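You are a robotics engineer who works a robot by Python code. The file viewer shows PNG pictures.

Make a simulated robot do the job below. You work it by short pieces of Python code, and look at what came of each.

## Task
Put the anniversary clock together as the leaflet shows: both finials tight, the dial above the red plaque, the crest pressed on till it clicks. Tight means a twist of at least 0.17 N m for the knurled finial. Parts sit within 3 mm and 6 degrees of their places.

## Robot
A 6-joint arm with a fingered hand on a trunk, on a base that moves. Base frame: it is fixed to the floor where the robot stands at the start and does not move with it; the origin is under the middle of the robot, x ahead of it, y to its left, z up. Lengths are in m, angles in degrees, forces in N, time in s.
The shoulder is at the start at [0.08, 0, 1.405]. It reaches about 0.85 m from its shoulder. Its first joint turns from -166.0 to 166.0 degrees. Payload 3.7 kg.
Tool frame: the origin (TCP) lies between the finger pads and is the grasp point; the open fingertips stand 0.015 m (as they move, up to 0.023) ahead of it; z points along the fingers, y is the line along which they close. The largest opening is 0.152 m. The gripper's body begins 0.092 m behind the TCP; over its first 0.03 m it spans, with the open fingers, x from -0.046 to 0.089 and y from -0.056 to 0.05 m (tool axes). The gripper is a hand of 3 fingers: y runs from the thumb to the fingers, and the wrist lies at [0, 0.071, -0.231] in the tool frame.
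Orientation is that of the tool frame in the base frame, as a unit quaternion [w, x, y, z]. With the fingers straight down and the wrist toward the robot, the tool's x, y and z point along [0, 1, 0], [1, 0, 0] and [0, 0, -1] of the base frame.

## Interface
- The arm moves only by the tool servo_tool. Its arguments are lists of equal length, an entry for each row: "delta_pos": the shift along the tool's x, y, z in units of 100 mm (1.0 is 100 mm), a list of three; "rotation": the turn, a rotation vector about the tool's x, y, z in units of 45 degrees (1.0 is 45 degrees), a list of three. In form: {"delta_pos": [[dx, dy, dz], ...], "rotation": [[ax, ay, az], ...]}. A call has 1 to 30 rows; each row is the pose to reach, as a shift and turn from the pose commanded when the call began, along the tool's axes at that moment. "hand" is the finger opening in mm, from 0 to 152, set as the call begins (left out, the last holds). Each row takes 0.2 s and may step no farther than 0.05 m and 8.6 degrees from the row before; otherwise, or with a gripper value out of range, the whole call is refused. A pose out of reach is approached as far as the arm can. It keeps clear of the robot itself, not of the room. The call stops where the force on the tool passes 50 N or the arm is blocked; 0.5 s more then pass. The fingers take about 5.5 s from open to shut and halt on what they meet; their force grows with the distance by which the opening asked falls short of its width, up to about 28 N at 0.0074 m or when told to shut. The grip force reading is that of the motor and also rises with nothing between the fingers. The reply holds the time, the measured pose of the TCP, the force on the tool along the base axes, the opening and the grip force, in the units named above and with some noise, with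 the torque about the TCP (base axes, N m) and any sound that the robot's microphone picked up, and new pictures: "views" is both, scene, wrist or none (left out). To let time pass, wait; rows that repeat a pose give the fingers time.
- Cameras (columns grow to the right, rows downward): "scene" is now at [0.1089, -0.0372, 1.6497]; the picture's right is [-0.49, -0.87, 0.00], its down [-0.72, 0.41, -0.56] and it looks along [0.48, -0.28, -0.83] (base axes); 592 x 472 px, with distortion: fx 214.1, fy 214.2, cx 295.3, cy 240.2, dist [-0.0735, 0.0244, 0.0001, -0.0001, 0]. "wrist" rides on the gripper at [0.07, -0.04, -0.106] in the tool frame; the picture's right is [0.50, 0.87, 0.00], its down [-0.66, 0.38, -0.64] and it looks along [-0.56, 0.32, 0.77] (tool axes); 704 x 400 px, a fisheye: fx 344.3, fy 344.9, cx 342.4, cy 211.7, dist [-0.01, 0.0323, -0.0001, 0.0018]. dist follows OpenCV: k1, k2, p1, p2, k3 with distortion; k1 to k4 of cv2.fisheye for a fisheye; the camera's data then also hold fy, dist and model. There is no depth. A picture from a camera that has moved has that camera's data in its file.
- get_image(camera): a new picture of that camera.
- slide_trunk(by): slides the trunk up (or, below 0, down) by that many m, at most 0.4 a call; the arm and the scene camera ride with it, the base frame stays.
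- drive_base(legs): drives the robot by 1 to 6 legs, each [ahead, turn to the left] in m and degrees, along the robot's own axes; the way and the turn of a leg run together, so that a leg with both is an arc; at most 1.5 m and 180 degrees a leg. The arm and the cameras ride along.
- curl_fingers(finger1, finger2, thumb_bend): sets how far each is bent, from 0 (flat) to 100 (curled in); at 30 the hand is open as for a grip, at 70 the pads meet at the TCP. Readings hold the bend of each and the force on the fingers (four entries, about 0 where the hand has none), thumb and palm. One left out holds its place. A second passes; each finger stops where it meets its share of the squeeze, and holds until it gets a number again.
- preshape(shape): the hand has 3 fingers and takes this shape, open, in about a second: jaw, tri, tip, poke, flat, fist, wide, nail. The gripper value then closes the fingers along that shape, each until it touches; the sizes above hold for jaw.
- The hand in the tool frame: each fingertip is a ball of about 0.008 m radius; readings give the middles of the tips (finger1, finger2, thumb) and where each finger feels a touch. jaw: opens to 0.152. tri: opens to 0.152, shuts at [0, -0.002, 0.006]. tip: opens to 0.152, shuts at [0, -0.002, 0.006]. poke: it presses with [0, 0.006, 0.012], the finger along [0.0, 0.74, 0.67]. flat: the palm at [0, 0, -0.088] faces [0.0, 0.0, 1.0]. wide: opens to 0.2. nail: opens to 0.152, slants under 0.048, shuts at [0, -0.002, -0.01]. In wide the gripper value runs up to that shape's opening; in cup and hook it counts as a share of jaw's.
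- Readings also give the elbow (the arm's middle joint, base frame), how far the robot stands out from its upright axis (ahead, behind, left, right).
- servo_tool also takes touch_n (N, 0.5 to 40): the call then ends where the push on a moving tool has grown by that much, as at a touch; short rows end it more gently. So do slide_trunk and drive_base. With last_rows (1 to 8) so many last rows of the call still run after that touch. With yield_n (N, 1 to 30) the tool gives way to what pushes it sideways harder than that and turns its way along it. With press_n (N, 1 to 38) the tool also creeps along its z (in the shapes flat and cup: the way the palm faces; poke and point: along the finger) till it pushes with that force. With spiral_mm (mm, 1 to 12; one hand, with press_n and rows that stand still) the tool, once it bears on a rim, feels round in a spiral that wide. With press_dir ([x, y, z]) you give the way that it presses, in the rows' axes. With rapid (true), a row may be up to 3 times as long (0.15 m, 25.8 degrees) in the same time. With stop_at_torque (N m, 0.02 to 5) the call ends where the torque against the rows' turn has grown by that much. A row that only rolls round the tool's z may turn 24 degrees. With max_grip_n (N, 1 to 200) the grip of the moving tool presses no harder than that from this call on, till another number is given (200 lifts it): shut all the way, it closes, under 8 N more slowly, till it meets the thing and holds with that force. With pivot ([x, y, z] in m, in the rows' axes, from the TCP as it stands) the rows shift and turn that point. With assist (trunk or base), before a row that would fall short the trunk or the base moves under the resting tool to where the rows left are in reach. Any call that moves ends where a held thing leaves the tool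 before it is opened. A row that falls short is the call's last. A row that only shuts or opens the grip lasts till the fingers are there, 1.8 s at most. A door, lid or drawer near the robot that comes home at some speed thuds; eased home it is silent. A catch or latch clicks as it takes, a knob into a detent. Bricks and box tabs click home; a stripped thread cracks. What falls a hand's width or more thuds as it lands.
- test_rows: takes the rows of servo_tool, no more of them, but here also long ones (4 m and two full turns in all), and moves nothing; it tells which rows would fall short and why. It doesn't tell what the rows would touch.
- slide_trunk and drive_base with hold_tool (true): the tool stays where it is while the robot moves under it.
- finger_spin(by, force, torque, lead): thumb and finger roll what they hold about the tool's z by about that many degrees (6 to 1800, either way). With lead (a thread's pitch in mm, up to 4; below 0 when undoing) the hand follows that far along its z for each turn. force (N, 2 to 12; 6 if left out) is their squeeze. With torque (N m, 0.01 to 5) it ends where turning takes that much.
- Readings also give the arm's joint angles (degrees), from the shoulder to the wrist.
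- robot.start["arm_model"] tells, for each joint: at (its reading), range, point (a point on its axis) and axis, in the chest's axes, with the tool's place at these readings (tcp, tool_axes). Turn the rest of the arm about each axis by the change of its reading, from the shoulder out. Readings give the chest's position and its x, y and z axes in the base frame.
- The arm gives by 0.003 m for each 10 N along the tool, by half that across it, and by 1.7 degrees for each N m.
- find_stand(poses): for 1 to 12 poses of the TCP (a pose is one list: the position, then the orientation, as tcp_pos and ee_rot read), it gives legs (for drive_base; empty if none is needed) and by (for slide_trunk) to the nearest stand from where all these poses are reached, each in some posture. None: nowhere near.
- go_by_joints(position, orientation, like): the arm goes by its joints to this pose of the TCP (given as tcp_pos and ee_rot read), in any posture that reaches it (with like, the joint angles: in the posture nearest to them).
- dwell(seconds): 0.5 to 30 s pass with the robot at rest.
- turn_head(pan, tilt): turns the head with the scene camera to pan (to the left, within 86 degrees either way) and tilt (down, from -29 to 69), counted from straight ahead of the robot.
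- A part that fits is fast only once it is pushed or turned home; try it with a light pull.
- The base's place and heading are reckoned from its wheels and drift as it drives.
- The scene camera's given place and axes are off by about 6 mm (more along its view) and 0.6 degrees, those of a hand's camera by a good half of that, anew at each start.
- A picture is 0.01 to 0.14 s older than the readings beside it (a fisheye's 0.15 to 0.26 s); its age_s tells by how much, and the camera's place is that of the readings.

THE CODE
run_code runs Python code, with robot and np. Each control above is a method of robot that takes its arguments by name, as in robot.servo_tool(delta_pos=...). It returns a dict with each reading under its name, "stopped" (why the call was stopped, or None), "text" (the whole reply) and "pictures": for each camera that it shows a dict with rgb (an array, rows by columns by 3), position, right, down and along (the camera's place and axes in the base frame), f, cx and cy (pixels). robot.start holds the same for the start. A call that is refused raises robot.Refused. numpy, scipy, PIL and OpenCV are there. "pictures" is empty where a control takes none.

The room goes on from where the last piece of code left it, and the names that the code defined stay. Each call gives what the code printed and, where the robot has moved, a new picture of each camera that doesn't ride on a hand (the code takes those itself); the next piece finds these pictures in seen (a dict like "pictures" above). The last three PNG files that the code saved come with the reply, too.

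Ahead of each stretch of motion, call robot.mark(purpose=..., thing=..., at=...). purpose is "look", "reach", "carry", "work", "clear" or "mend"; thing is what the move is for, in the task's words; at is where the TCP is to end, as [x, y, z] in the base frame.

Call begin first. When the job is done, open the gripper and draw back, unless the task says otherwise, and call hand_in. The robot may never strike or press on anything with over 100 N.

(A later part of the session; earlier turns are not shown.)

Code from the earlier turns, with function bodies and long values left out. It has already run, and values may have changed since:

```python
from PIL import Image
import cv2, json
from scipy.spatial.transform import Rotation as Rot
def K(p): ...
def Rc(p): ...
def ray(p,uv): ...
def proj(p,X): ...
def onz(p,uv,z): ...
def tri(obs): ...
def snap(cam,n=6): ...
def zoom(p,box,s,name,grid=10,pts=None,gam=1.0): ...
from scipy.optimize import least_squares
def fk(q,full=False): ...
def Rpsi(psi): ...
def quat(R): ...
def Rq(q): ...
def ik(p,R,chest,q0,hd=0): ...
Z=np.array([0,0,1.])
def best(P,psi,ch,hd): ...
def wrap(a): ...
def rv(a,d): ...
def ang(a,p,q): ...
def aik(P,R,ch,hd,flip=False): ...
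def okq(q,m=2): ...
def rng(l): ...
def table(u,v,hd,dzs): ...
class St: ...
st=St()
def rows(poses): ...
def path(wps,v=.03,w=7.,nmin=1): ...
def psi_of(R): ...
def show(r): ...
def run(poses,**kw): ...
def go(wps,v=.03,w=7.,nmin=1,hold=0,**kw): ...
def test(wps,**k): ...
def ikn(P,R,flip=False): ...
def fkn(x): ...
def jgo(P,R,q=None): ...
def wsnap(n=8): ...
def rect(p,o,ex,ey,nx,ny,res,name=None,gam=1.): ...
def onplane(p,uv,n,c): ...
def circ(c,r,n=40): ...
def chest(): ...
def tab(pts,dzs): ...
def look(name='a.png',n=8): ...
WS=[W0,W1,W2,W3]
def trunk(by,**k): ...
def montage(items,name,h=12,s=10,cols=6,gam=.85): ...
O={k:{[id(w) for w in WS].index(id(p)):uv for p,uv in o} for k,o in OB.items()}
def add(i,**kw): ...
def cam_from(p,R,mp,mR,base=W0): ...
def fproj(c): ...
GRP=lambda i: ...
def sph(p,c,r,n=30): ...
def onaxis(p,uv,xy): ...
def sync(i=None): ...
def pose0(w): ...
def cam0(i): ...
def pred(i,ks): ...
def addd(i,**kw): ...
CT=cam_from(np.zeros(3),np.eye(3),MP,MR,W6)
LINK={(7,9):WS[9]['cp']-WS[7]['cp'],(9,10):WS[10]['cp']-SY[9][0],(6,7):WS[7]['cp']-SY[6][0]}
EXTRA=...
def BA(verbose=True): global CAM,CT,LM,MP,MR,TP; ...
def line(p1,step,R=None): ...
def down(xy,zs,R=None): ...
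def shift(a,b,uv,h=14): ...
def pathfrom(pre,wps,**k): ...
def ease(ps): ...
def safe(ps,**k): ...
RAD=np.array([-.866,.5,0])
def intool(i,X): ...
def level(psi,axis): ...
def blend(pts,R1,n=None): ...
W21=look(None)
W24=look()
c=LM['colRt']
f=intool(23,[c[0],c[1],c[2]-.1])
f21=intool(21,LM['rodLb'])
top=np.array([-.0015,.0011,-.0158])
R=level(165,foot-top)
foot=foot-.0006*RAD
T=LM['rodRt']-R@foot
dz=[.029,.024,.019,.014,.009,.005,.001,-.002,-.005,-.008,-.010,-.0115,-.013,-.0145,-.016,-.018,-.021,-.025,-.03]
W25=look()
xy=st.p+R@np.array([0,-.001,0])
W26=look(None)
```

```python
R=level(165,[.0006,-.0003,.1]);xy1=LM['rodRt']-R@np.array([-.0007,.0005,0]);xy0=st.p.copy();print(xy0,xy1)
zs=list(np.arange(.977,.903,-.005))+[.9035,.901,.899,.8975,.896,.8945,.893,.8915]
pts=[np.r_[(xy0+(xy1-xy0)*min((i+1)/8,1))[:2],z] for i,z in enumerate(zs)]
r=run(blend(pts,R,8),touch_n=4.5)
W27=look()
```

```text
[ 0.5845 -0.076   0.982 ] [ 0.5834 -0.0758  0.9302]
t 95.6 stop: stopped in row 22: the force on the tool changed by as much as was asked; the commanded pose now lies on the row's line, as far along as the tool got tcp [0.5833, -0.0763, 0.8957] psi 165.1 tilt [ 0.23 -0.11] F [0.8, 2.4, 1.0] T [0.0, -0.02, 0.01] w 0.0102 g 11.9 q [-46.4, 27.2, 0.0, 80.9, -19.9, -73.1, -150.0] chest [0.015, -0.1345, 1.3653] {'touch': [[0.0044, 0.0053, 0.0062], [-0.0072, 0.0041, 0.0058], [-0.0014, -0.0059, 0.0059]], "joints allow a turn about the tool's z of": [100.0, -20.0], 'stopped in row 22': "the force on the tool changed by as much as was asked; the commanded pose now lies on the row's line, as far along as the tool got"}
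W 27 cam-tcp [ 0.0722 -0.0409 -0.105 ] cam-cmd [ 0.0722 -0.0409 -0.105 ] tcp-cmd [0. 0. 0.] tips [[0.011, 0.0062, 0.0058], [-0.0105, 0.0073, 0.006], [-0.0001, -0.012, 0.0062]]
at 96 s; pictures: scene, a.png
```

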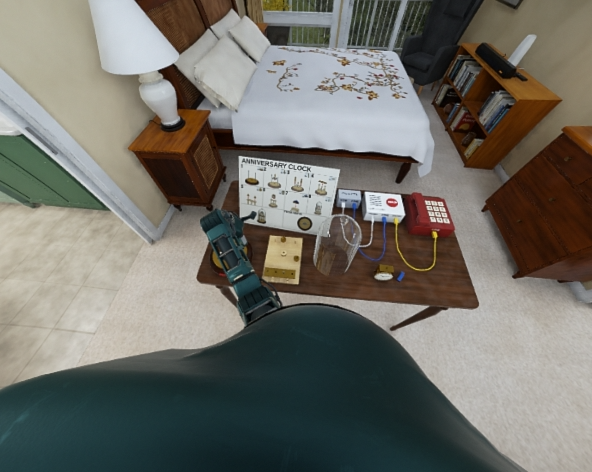

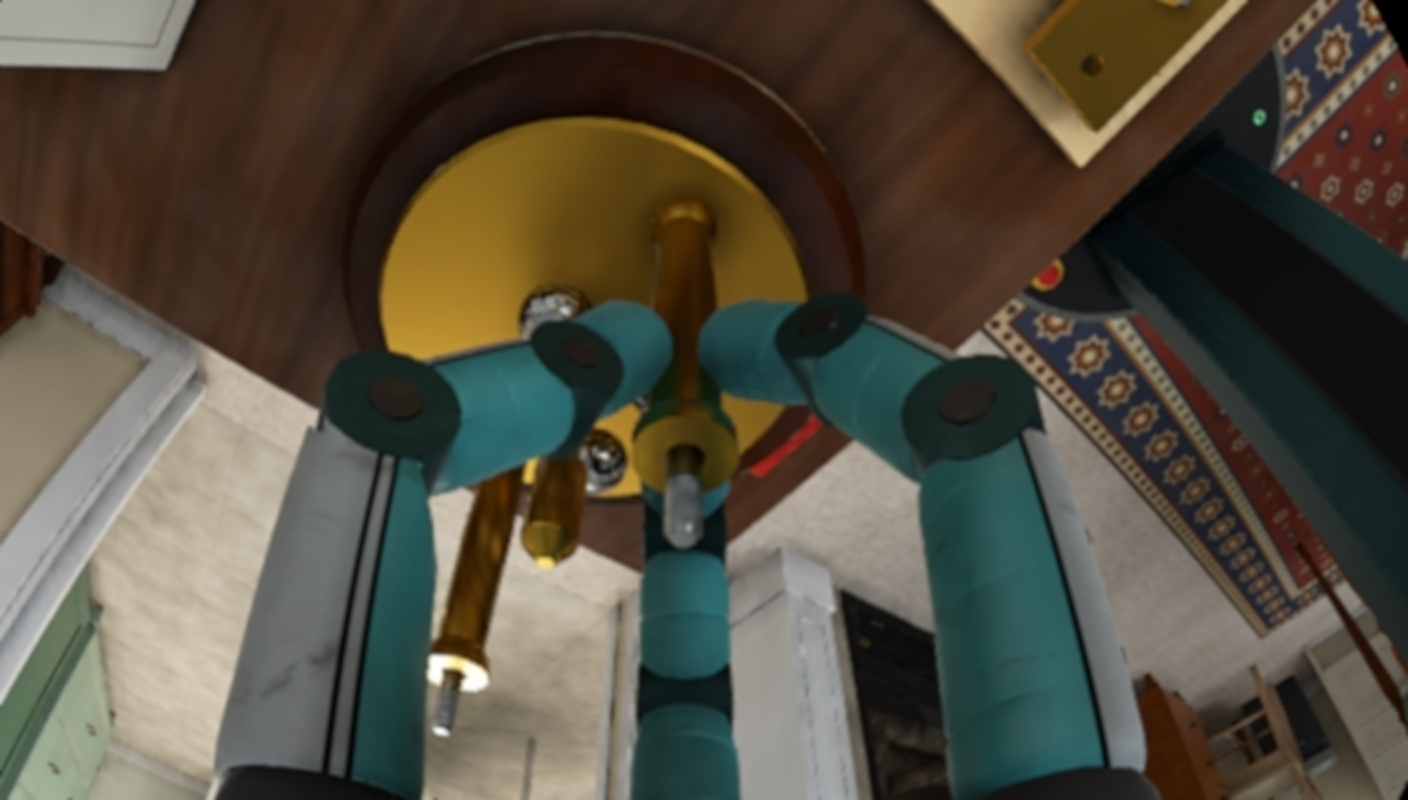

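```python
st.p=np.array([xy1[0],xy1[1]-.0003,.8955]);st.R=R
robot.mark(purpose='clear',thing='column',at=[.583,-.076,.96])
r=run([(st.p+[0,.0008,0],st.R)],hand=32)
W28=look(None)
pm=(LM['phole']+LM['pholeR'])/2;pl=LM['phole']-LM['pholeR'];pl[2]=0;pl/=np.linalg.norm(pl);pn=np.cross(pl,Z);print(pm,pl,pn)
def plan(p,c,ex,ey,hx,hy,res,z,gam=.8,g=.01):
    o=np.array([c[0],c[1],z])-hx*ex-hy*ey;a=rect(p,o,ex,ey,int(2*hx/res),int(2*hy/res),res,None,gam).copy()
    for x in np.arange(-int(hx/g)*g,hx,g):
        cv2.putText(a,'%d'%round(x*1000),(int((x+hx)/res)-8,10),0,.35,(0,255,0),1)
        for y in np.arange(-int(hy/g)*g,hy,g):cv2.circle(a,(int(round((x+hx)/res)),int(round((y+hy)/res))),1,(0,255,0),-1)
    for y in np.arange(-int(hy/g)*g,hy,g):cv2.putText(a,'%d'%round(y*1000),(0,int((y+hy)/res)+4),0,.35,(0,255,0),1)
    return a
Image.fromarray(np.vstack([np.hstack([plan(CAM[i],pm,-pl,-pn,.075,.035,.0002,z) for z in(.8047,.7997)]) for i in(2,7,15,13)])).save('a.png')
montage(pred(28,'rodRt rodLt phole trayFL pb4 leafBL'),'c.png',h=16,cols=6,s=7)
```

```text
t 97.0 stop: None tcp [0.5833, -0.0763, 0.8955] psi 165.1 tilt [ 0.14 -0.18] F [0.3, -0.3, -1.0] T [0.02, -0.01, 0.0] w 0.0321 g 0.1 q [-46.5, 27.3, 0.0, 80.7, -20.0, -73.1, -149.9] chest [0.0149, -0.135, 1.3653] {"joints allow a turn about the tool's z of": [100.0, -20.0]}
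W 28 cam-tcp [ 0.0723 -0.0409 -0.1049] cam-cmd [ 0.0723 -0.0406 -0.1058] tcp-cmd [-0.0001 -0.001   0.    ] tips [[0.0208, 0.0117, 0.0063], [-0.0207, 0.0124, 0.0068], [0.0, -0.0237, 0.0056]]
[ 0.4605 -0.2119  0.8048] [0.3711 0.9286 0.    ] [ 0.9286 -0.3711  0.    ]
at 97 s; pictures: scene, a.png, c.png
```

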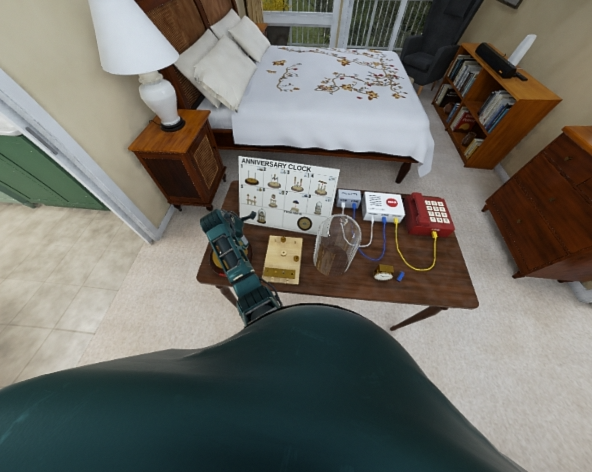

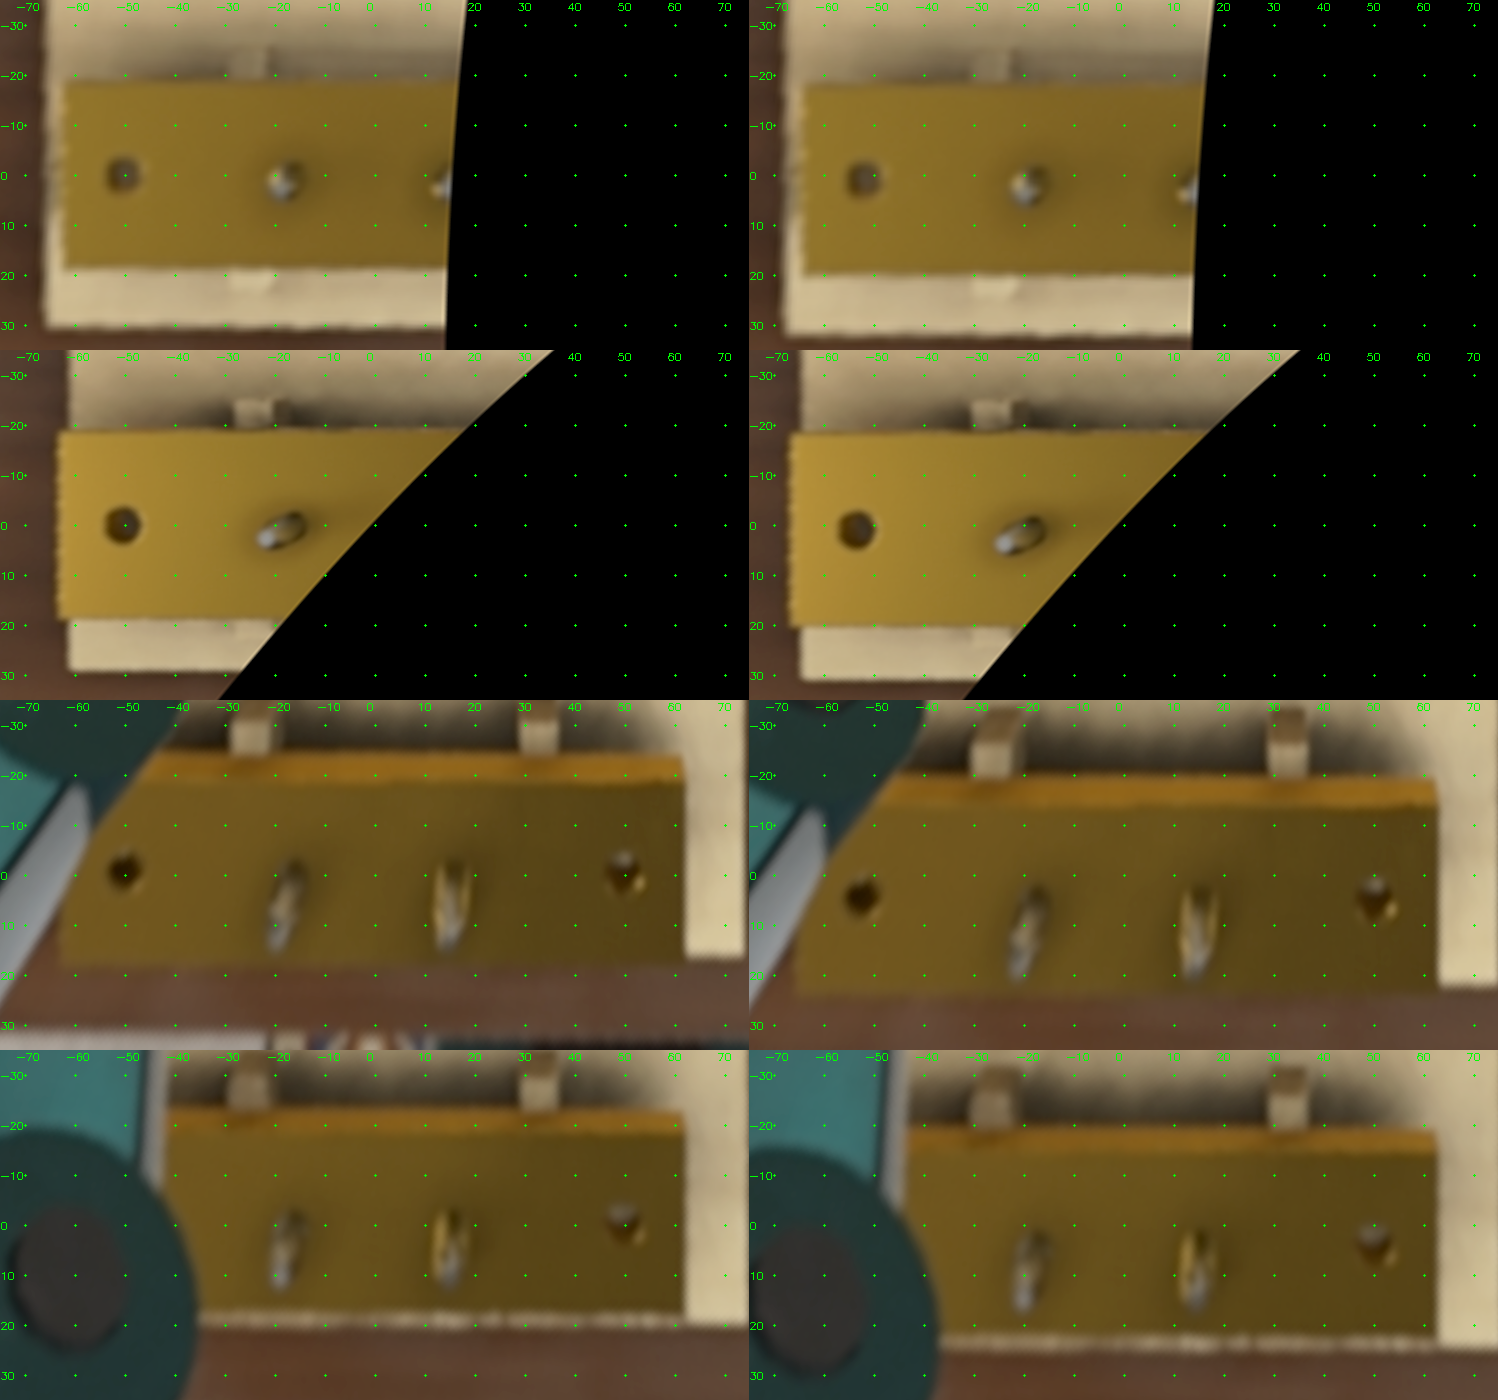

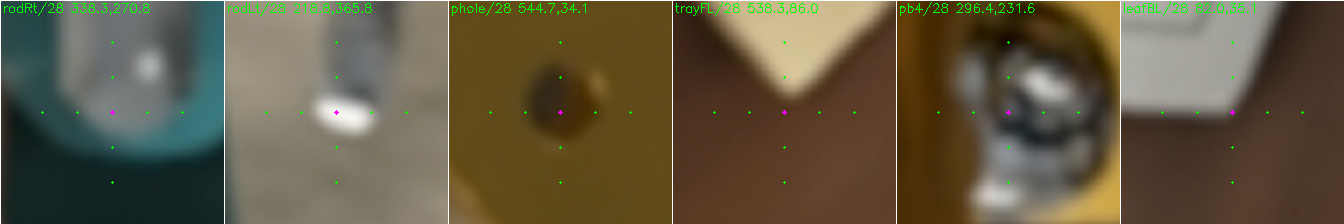

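```python
addd(28,rodRt=(2.1,0),rodLt=(1.3,.4),phole=(.5,-1.8),trayFL=(1.1,-1.4),leafBL=(0,.8));O['leafBL'].pop(28)
psiPl=np.degrees(np.arctan2(-pn[1],-pn[0]));print(psiPl)
Tp=pm+.0135*pl-.0095*pn
robot.mark(purpose='reach',thing='plate',at=[Tp[0],Tp[1],.808])
p=st.p.copy()
r=run(path([([p[0],p[1],.925],165)],v=.015))
r=safe(ease(path([([p[0]-.002,p[1]-.003,.955],164),([.53,-.14,.955],161),([Tp[0]+.005,Tp[1]+.005,.89],psiPl),([Tp[0],Tp[1],.85],psiPl)])),hand=68)
W29=look();LINK[(28,29)]=W29['cp']-W28['cp']
Image.fromarray(np.vstack([plan(cam0(29),pm,-pl,-pn,.075,.035,.0001,z) for z in(.8047,.7987)])).save('b.png')
montage(pred(29,'rodRt rodLt phole pholeR trayFL trayFR trayBL pin1 finBs'),'c.png',h=14,cols=5,s=10)
```

```text
158.21470998157338
t 97.9 stop: None tcp [0.5828, -0.0761, 0.9267] psi 165.1 tilt [ 0.23 -0.11] F [-0.6, -0.7, -0.8] T [0.0, -0.01, 0.0] w 0.0322 g 0.0 q [-46.5, 28.5, 0.0, 85.4, -19.5, -78.5, -151.9] chest [0.0149, -0.1351, 1.3653] {"joints allow a turn about the tool's z of": [90.0, -20.0]}
t 100.6 stop: None tcp [0.4551, -0.1965, 0.8511] psi 158.2 tilt [ 0.16 -0.44] F [-0.5, -0.2, -0.5] T [-0.02, 0.03, -0.01] w 0.0677 g 0.1 q [-32.6, 2.2, 0.0, 107.6, -15.8, -72.6, -157.1] chest [0.0148, -0.1351, 1.3653] {"joints allow a turn about the tool's z of": [80.0, -10.0]}
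W 29 cam-tcp [ 0.0715 -0.0418 -0.1049] cam-cmd [ 0.0721 -0.04   -0.1067] tcp-cmd [-0.0016 -0.0007  0.0011] tips [[0.0367, 0.0216, 0.0065], [-0.0365, 0.0221, 0.0062], [-0.0002, -0.0422, 0.0067]]
at 101 s; pictures: scene, a.png, b.png, c.png
```

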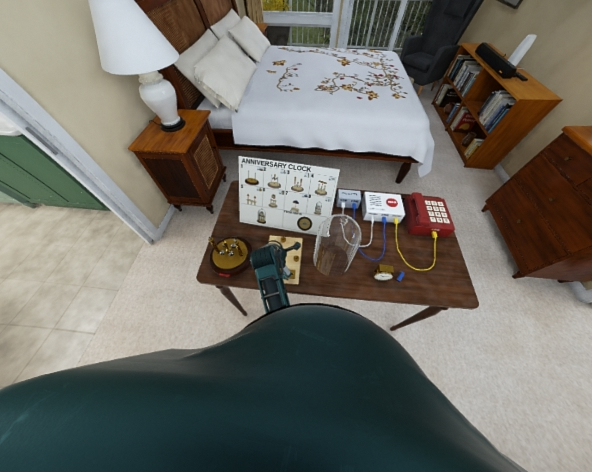

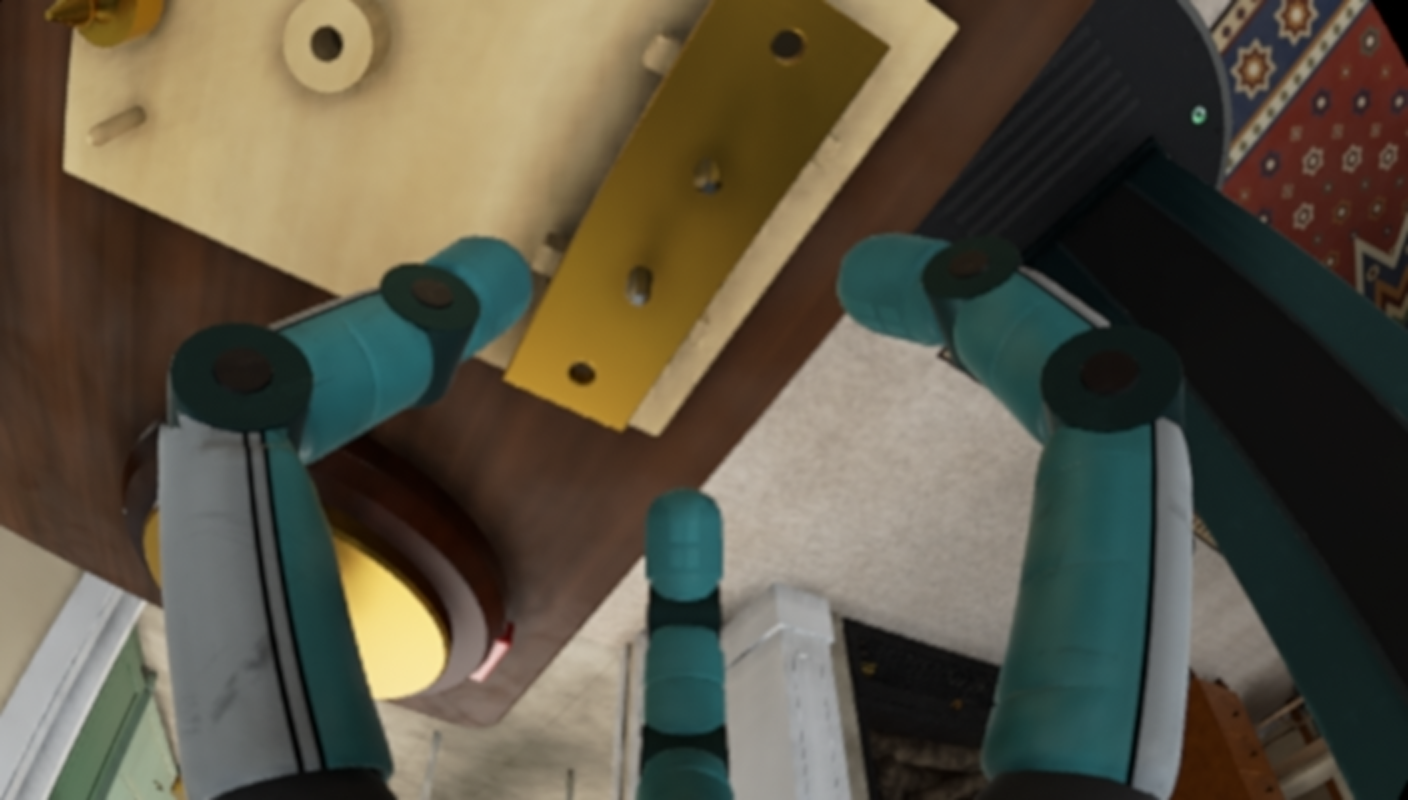

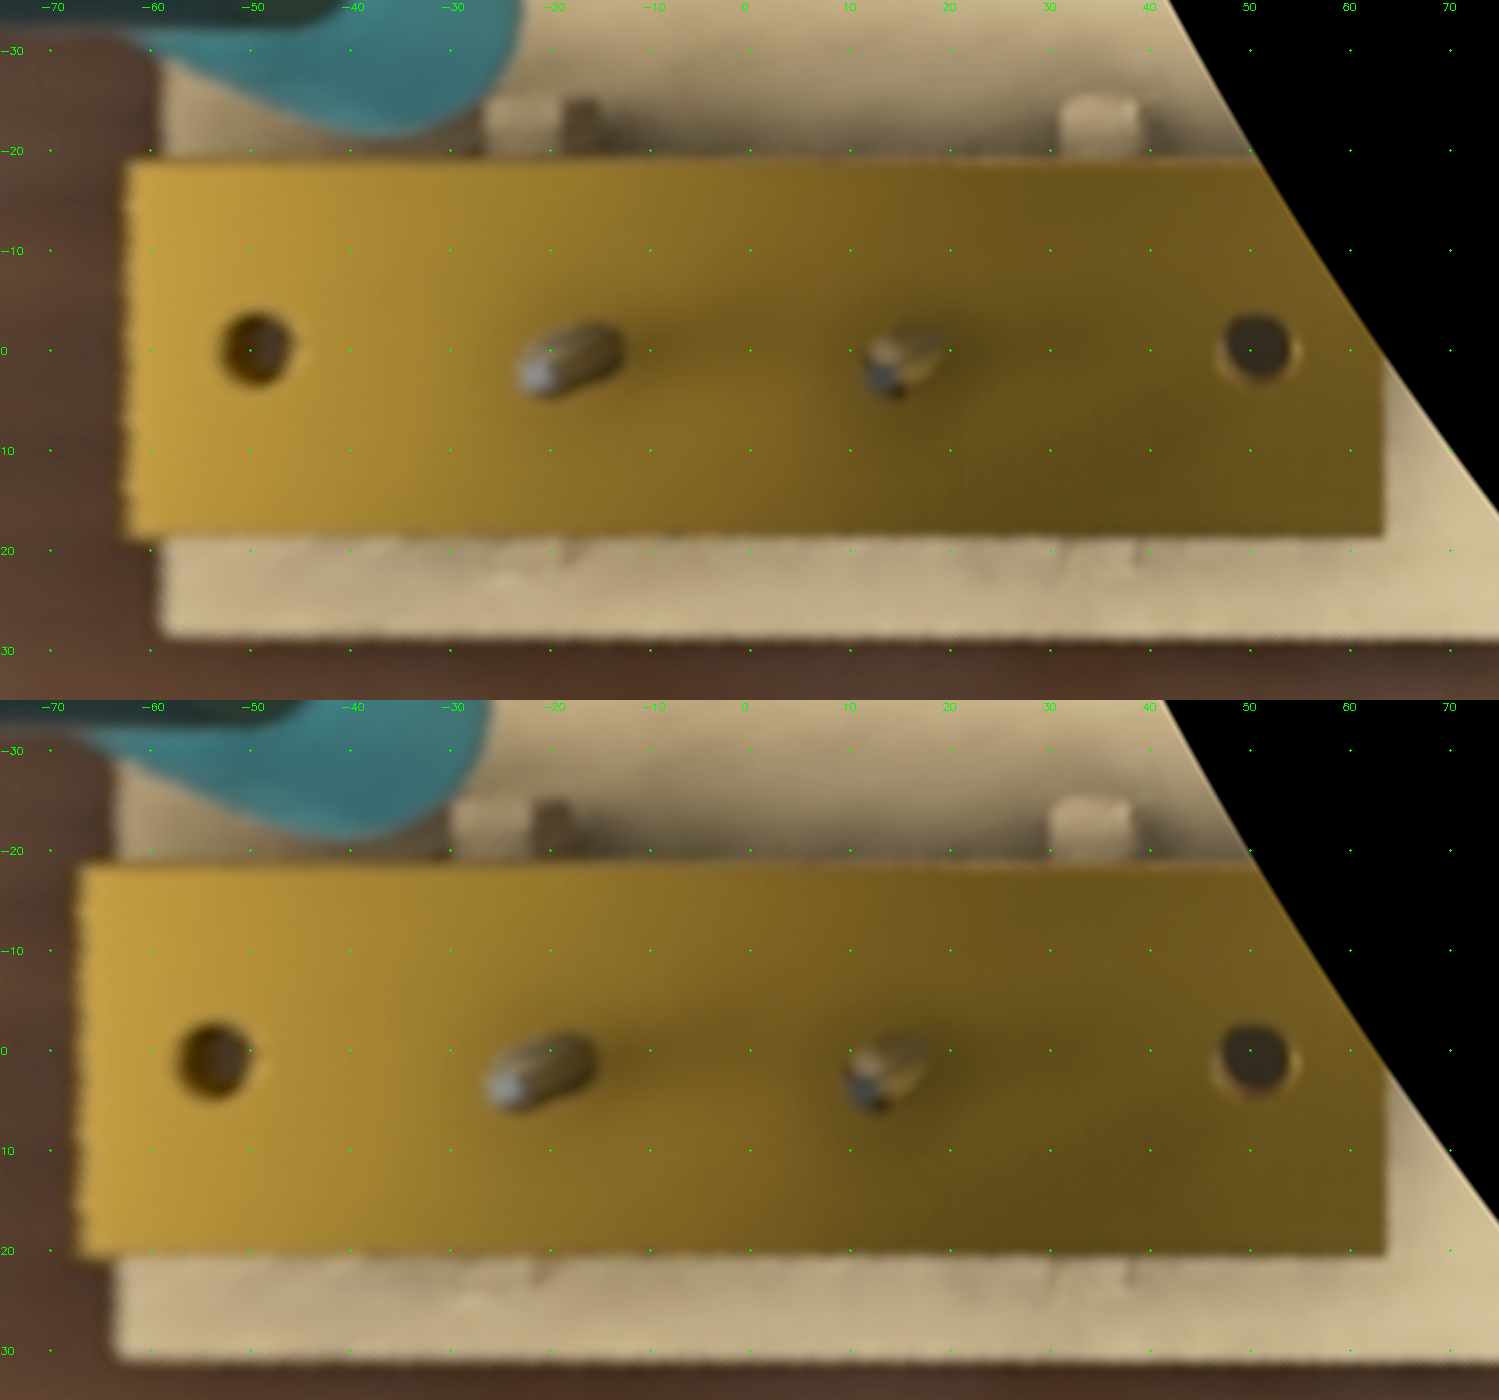

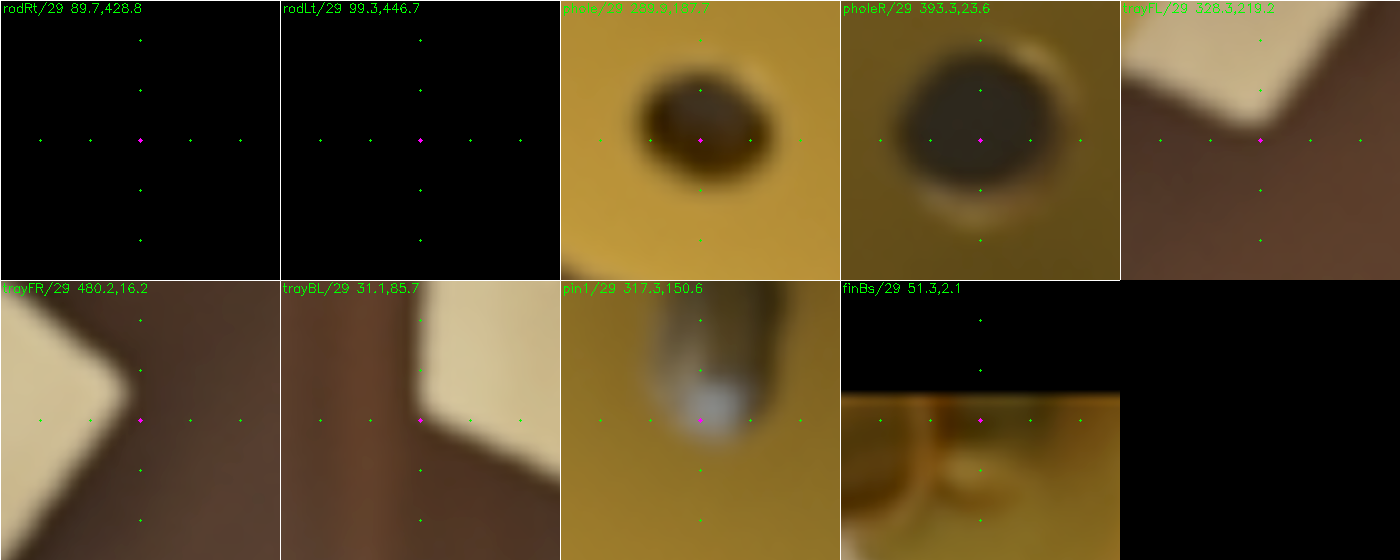

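```python
addd(29,phole=(.7,-1.4),pholeR=(.4,-.9),trayFL=(0,-.8),trayFR=(-.4,-2.5),trayBL=(-.3,-.7),pin1=(1.2,-1.3))
EXTRA.append(lambda L:np.r_[(np.linalg.norm(L['phole']-L['pholeR'])-.1)/.0002,(L['phole']-L['pholeR'])[2]/.0003])
BA('phole pholeR pin1 rodLt rodRt')
pm=(LM['phole']+LM['pholeR'])/2;pl=LM['phole']-LM['pholeR'];pl[2]=0;pl/=np.linalg.norm(pl);pn=np.cross(pl,Z)
psiPl=np.degrees(np.arctan2(-pn[1],-pn[0]));Tp=pm+.013*pl-.009*pn;Tp[2]=pm[2]-.003+.006;print(psiPl,Tp)
sync(29);p29=st.p.copy()
r=run(blend([[Tp[0],Tp[1],z] for z in[.846,.841,.836,.831,.826,.821,.817,.8135,.811,.809,Tp[2],Tp[2]]],Rpsi(psiPl),3),touch_n=3)
W30=look();LINK[(29,30)]=W30['cp']-p29
montage(pred(30,'phole pholeR trayFL trayFR trayBL pin1'),'c.png',h=14,cols=6,s=8)
```

```text
rms px 0.28 mount [ 0.0698 -0.0406 -0.1055] sd mm [0.4 0.4 2. ] rot [-0.03 -0.21  0.17]
bad [('rodRb', 9, array([ 1.3, -0.4]))]
 v 24 [ 0.5839 -0.0745  1.0482] dp [-0.2 -0.3 -0.1] dr [ 0.01 -0.04  0.08] tilt [-0.08  0.19] psi 165.16 p-cmd [ 0.8  0.6 -0.8]
 v 28 [ 0.583  -0.0768  0.8951] dp [ 0.3  0.5 -0.1] dr [ 0.02  0.08 -0.12] tilt [ 0.06 -0.16] psi 165.02 p-cmd [-0.3 -1.5 -0.4]
 v 29 [ 0.4555 -0.1967  0.8509] dp [ 0.3  0.4 -0.1] dr [ 0.04  0.02 -0.  ] tilt [ 0.19 -0.32] psi 158.17 p-cmd [-1.2 -0.8  0.9]
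  rodLt [0.6223 0.017  0.9305] [0.4 0.4 2. ]
  rodRt [ 0.5831 -0.075   0.9305] [0.4 0.4 2. ]
  phole [ 0.4793 -0.1655  0.8048] [0.4 0.4 2. ]
  pin1 [ 0.4667 -0.1965  0.8155] [0.4 0.6 2.2]
  pholeR [ 0.4421 -0.2584  0.8049] [0.5 0.4 2.1]
158.18735883919464 [ 0.4572 -0.1965  0.8078]
t 103.2 stop: None tcp [0.4568, -0.1958, 0.8081] psi 158.1 tilt [ 0.16 -0.44] F [-0.3, 0.4, 0.6] T [0.0, 0.04, -0.03] w 0.0677 g 0.0 q [-32.6, 1.6, 0.0, 98.8, -16.9, -63.7, -154.3] chest [0.0147, -0.135, 1.3653] {'touch': [[0.0418, 0.0163, 0.0098], None, None], "joints allow a turn about the tool's z of": [90.0, -10.0]}
W 30 cam-tcp [ 0.0709 -0.0424 -0.1046] cam-cmd [ 0.0697 -0.0412 -0.1056] tcp-cmd [-0.0004  0.0007  0.0003] tips [[0.0361, 0.0214, 0.0062], [-0.0365, 0.0221, 0.0062], [-0.0002, -0.0422, 0.0067]]
at 103 s; pictures: scene, a.png, c.png
```

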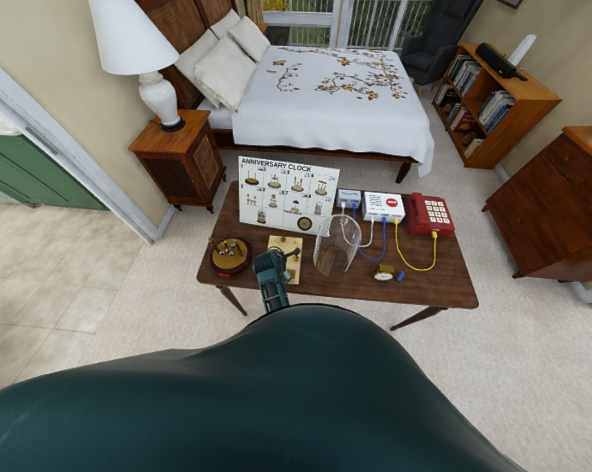

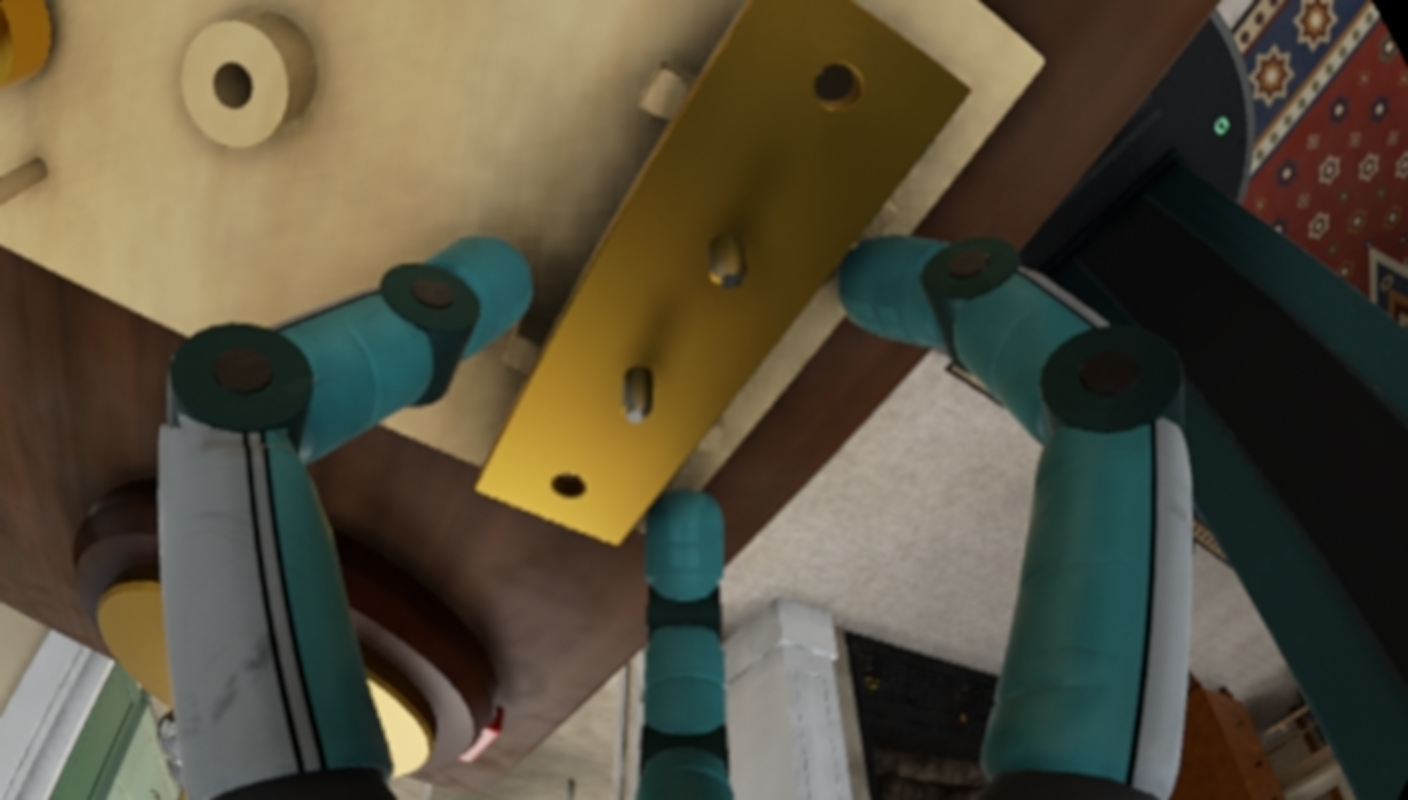

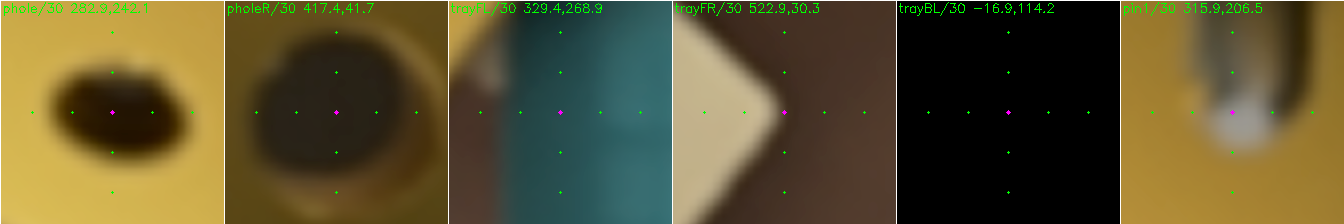

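```python
addd(30,phole=(.8,.4),pholeR=(1.5,1.2),trayFR=(.3,0),pin1=(1.3,1.5))
r=run([(st.p,st.R)]*3,hand=40,max_grip_n=14);print(r['finger forces'])
W31=look()
```

```text
t 104.9 stop: None tcp [0.4569, -0.1959, 0.8079] psi 158.1 tilt [ 0.16 -0.44] F [-0.2, 0.1, 0.1] T [0.03, -0.03, -0.01] w 0.0506 g 14.6 q [-32.5, 1.6, 0.0, 98.8, -16.8, -63.6, -154.3] chest [0.0148, -0.1351, 1.3653] {'mean force': [-0.34, 0.02, 0.05], 'touch': [[0.0242, 0.0082, 0.0051], [-0.0231, 0.0073, 0.0052], [-0.0005, -0.03, 0.0055]], "joints allow a turn about the tool's z of": [90.0, -10.0]}
[8.2, 7.5, 0.0, 0.0, 14.7, 0.0]
W 31 cam-tcp [ 0.071  -0.0424 -0.1045] cam-cmd [ 0.0699 -0.0413 -0.1053] tcp-cmd [-0.0003  0.0006  0.0001] tips [[0.0238, 0.0138, 0.0035], [-0.0245, 0.0139, 0.0038], [0.0003, -0.0352, 0.0063]]
at 105 s; pictures: scene, a.png
```

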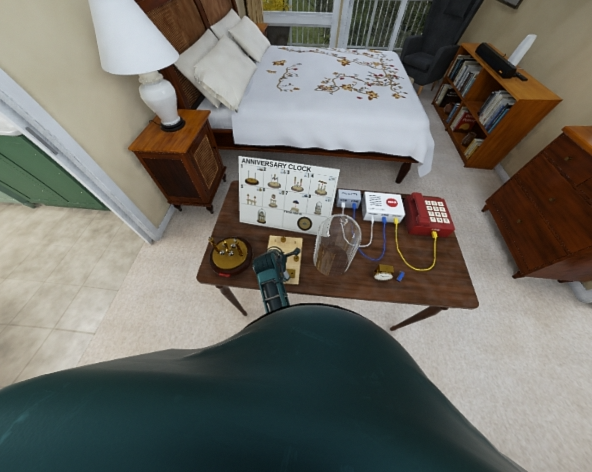

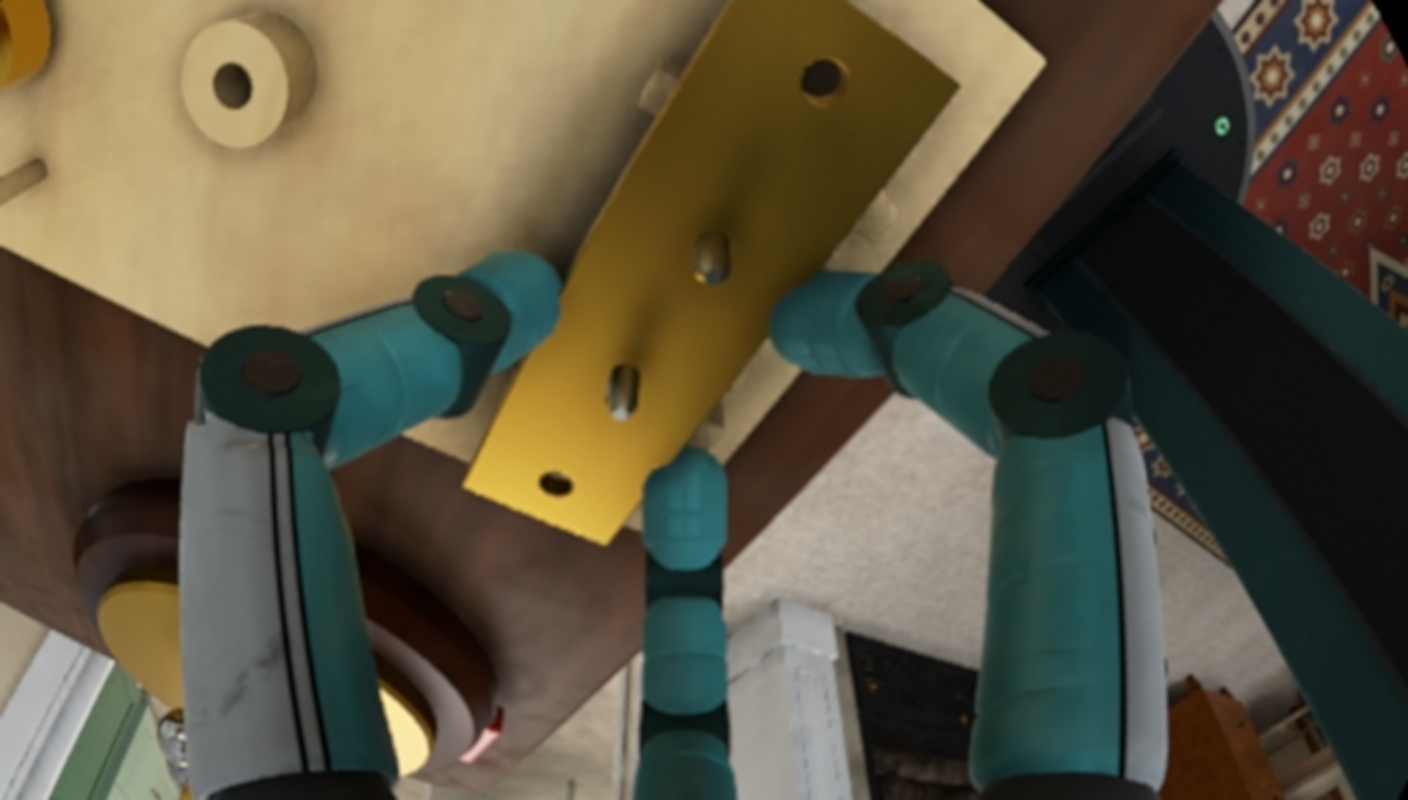

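```python
from scipy.ndimage import map_coordinates,gaussian_filter1d
def edges(p,uv,nrm,half=4,chan=None):
    img=p['rgb'].astype(float);t=np.arange(-half,half+.01,.25);out=[];ww=[]
    for c,n in zip(uv,nrm):
        tg=np.array([-n[1],n[0]]);pr=0
        for k in(-1,0,1):
            xy=c+k*tg+t[:,None]*n;pr=pr+np.array([map_coordinates(img[...,j],[xy[:,1],xy[:,0]],order=1,mode='nearest') for j in range(3)])/3
        g=np.linalg.norm(gaussian_filter1d(pr,3,axis=1,order=1,mode='nearest'),axis=0)*4;j=np.argmax(g)
        ok=2<j<len(t)-3 and 2<c[0]<701 and 3<c[1]<397
        d=t[j]+(.125*(g[j-1]-g[j+1])/(g[j-1]-2*g[j]+g[j+1]) if ok else 0)
        out.append(c+d*n);ww.append(g[j] if ok else 0)
    return np.array(out),np.array(ww)
def teal(p,uv,r=4):
    a=p['rgb'].astype(int);m=((a[...,1]-a[...,0]>8)&(a[...,2]-a[...,0]>4)).astype(np.uint8);m=cv2.dilate(m,np.ones((2*r+1,2*r+1),np.uint8))
    return m[np.clip(uv[:,1].round().astype(int),0,399),np.clip(uv[:,0].round().astype(int),0,703)]>0
def seg(a,b,n):
    a,b=np.array(a,float),np.array(b,float);t=(np.arange(n)+1)/(n+1);return a+t[:,None]*(b-a),np.tile((b-a)/np.linalg.norm(b-a),(n,1))
def arc(c,r,n,a0=0,a1=360,e1=(1,0,0),e2=(0,1,0)):
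    a=np.radians(a0+(a1-a0)*(np.arange(n)+.5)/n);return np.array(c)+r*(np.outer(np.cos(a),e1)+np.outer(np.sin(a),e2)),np.outer(-np.sin(a),e1)+np.outer(np.cos(a),e2)
def cat(*l): return np.vstack([x[0] for x in l]),np.vstack([x[1] for x in l])
def efit(views,model,x0,sig,halfs=(6,4,2.5),thr=4,pts=None,mask=True):
    x=np.array(x0,float);x0=x.copy();sig=np.array(sig,float)
    for h in halfs:
        D=[]
        for j,p in enumerate(views):
            X,Tn=model(x,j);uv=proj(p,X);d=proj(p,X+1e-4*Tn)-uv;d/=np.linalg.norm(d,axis=1)[:,None];n=np.c_[-d[:,1],d[:,0]]
            e,w=edges(p,uv,n,h);k=(w>thr)&(~teal(p,uv) if mask else True);D.append((e,n,k))
        def f(y):
            xx=x0+y*sig;o=[((proj(p,model(xx,j)[0])-e)*n).sum(1)[k]/.4 for j,(p,(e,n,k)) in enumerate(zip(views,D))]
            return np.concatenate(o+[y]+([pts(xx)] if pts else []))
        s=least_squares(f,(x-x0)/sig,loss='soft_l1');x=x0+s.x*sig
    print('n',[int(d[2].sum()) for d in D],'med res px',np.median(np.abs(s.fun)*.4).round(2),'x',x.round(2),'sd',(np.sqrt(np.diag(np.linalg.pinv(s.jac.T@s.jac)))*sig).round(2))
    return x
def incam(c,w): q=dict(c);q['rgb']=w['rgb'];return q
def PR(x): return x[:3]/1000,Rot.from_rotvec(np.radians(x[3:6])).as_matrix()
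def plate_model(x,j=0):
    L,Wd,rh=x[6:9]/1000
    X,Tn=cat(seg([-L,-Wd,0],[L,-Wd,0],30),seg([-L,Wd,0],[L,Wd,0],30),seg([L,-Wd,0],[L,Wd,0],12),seg([-L,-Wd,0],[-L,Wd,0],12),arc([-.05,0,0],rh,12))
    t,R=PR(x);return X@R.T+t,Tn@R.T
BA('phole pholeR pin1')
pm=(LM['phole']+LM['pholeR'])/2;c=intool(30,pm)*1000;print(c)
x30=efit([incam(CT,W30)],plate_model,[*c,0,0,0,63,19,3.7],[1,1,.3,.3,.3,1,1,1,.5])
x31=efit([incam(CT,W31)],plate_model,x30+[0,-2.5,0,0,0,0,0,0,0],[3,3,3,5,5,3,.01,.01,.01])
def plate_pts(x): t,R=PR(x);return np.array([[-.05,0,0],[.05,0,0],[-.016,0,-.0105],[.016,0,-.0105]])@R.T+t
zoom(W30,(220,0,500,290),4,'a.png',0,pts=proj(CT,np.vstack([plate_model(x30)[0],plate_pts(x30)])));zoom(W31,(220,0,500,290),4,'b.png',0,pts=proj(CT,np.vstack([plate_model(x31)[0],plate_pts(x31)])))
```

```text
rms px 0.28 mount [ 0.0698 -0.0406 -0.1055] sd mm [0.4 0.4 2. ] rot [-0.02 -0.22  0.16]
bad [('rodRb', 9, array([ 1.3, -0.4]))]
 v 28 [ 0.583  -0.0768  0.8951] dp [ 0.3  0.5 -0.1] dr [ 0.02  0.08 -0.12] tilt [ 0.06 -0.16] psi 165.02 p-cmd [-0.4 -1.5 -0.4]
 v 29 [ 0.4554 -0.1966  0.8508] dp [ 0.3  0.5 -0.1] dr [0.04 0.03 0.  ] tilt [ 0.18 -0.33] psi 158.17 p-cmd [-1.2 -0.8  0.8]
 v 30 [ 0.4574 -0.1964  0.8078] dp [ 0.3 -0.2 -0. ] dr [ 0.01  0.01 -0.01] tilt [ 0.15 -0.37] psi 158.14 p-cmd [ 0.2  0.1 -0.1]
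  phole [ 0.4792 -0.1655  0.8048] [0.3 0.4 2. ]
  pin1 [ 0.4666 -0.1965  0.8157] [0.4 0.6 2.2]
  pholeR [ 0.4419 -0.2584  0.8048] [0.4 0.4 2. ]
[13.1641 -8.7332  3.066 ]
n [83] med res px 0.22 x [12.26 -9.04  2.5  -0.45  1.47 -0.82 63.47 18.81  3.73] sd [0.2  0.09 0.28 0.39 0.28 0.09 0.19 0.08 0.08]
n [73] med res px 0.13 x [ 11.73 -11.65   2.06  -1.45   1.41  -0.44  63.47  18.81   3.73] sd [0.05 0.05 0.16 0.38 0.16 0.06 0.01 0.01 0.01]
at 105 s; pictures: a.png, b.png
```

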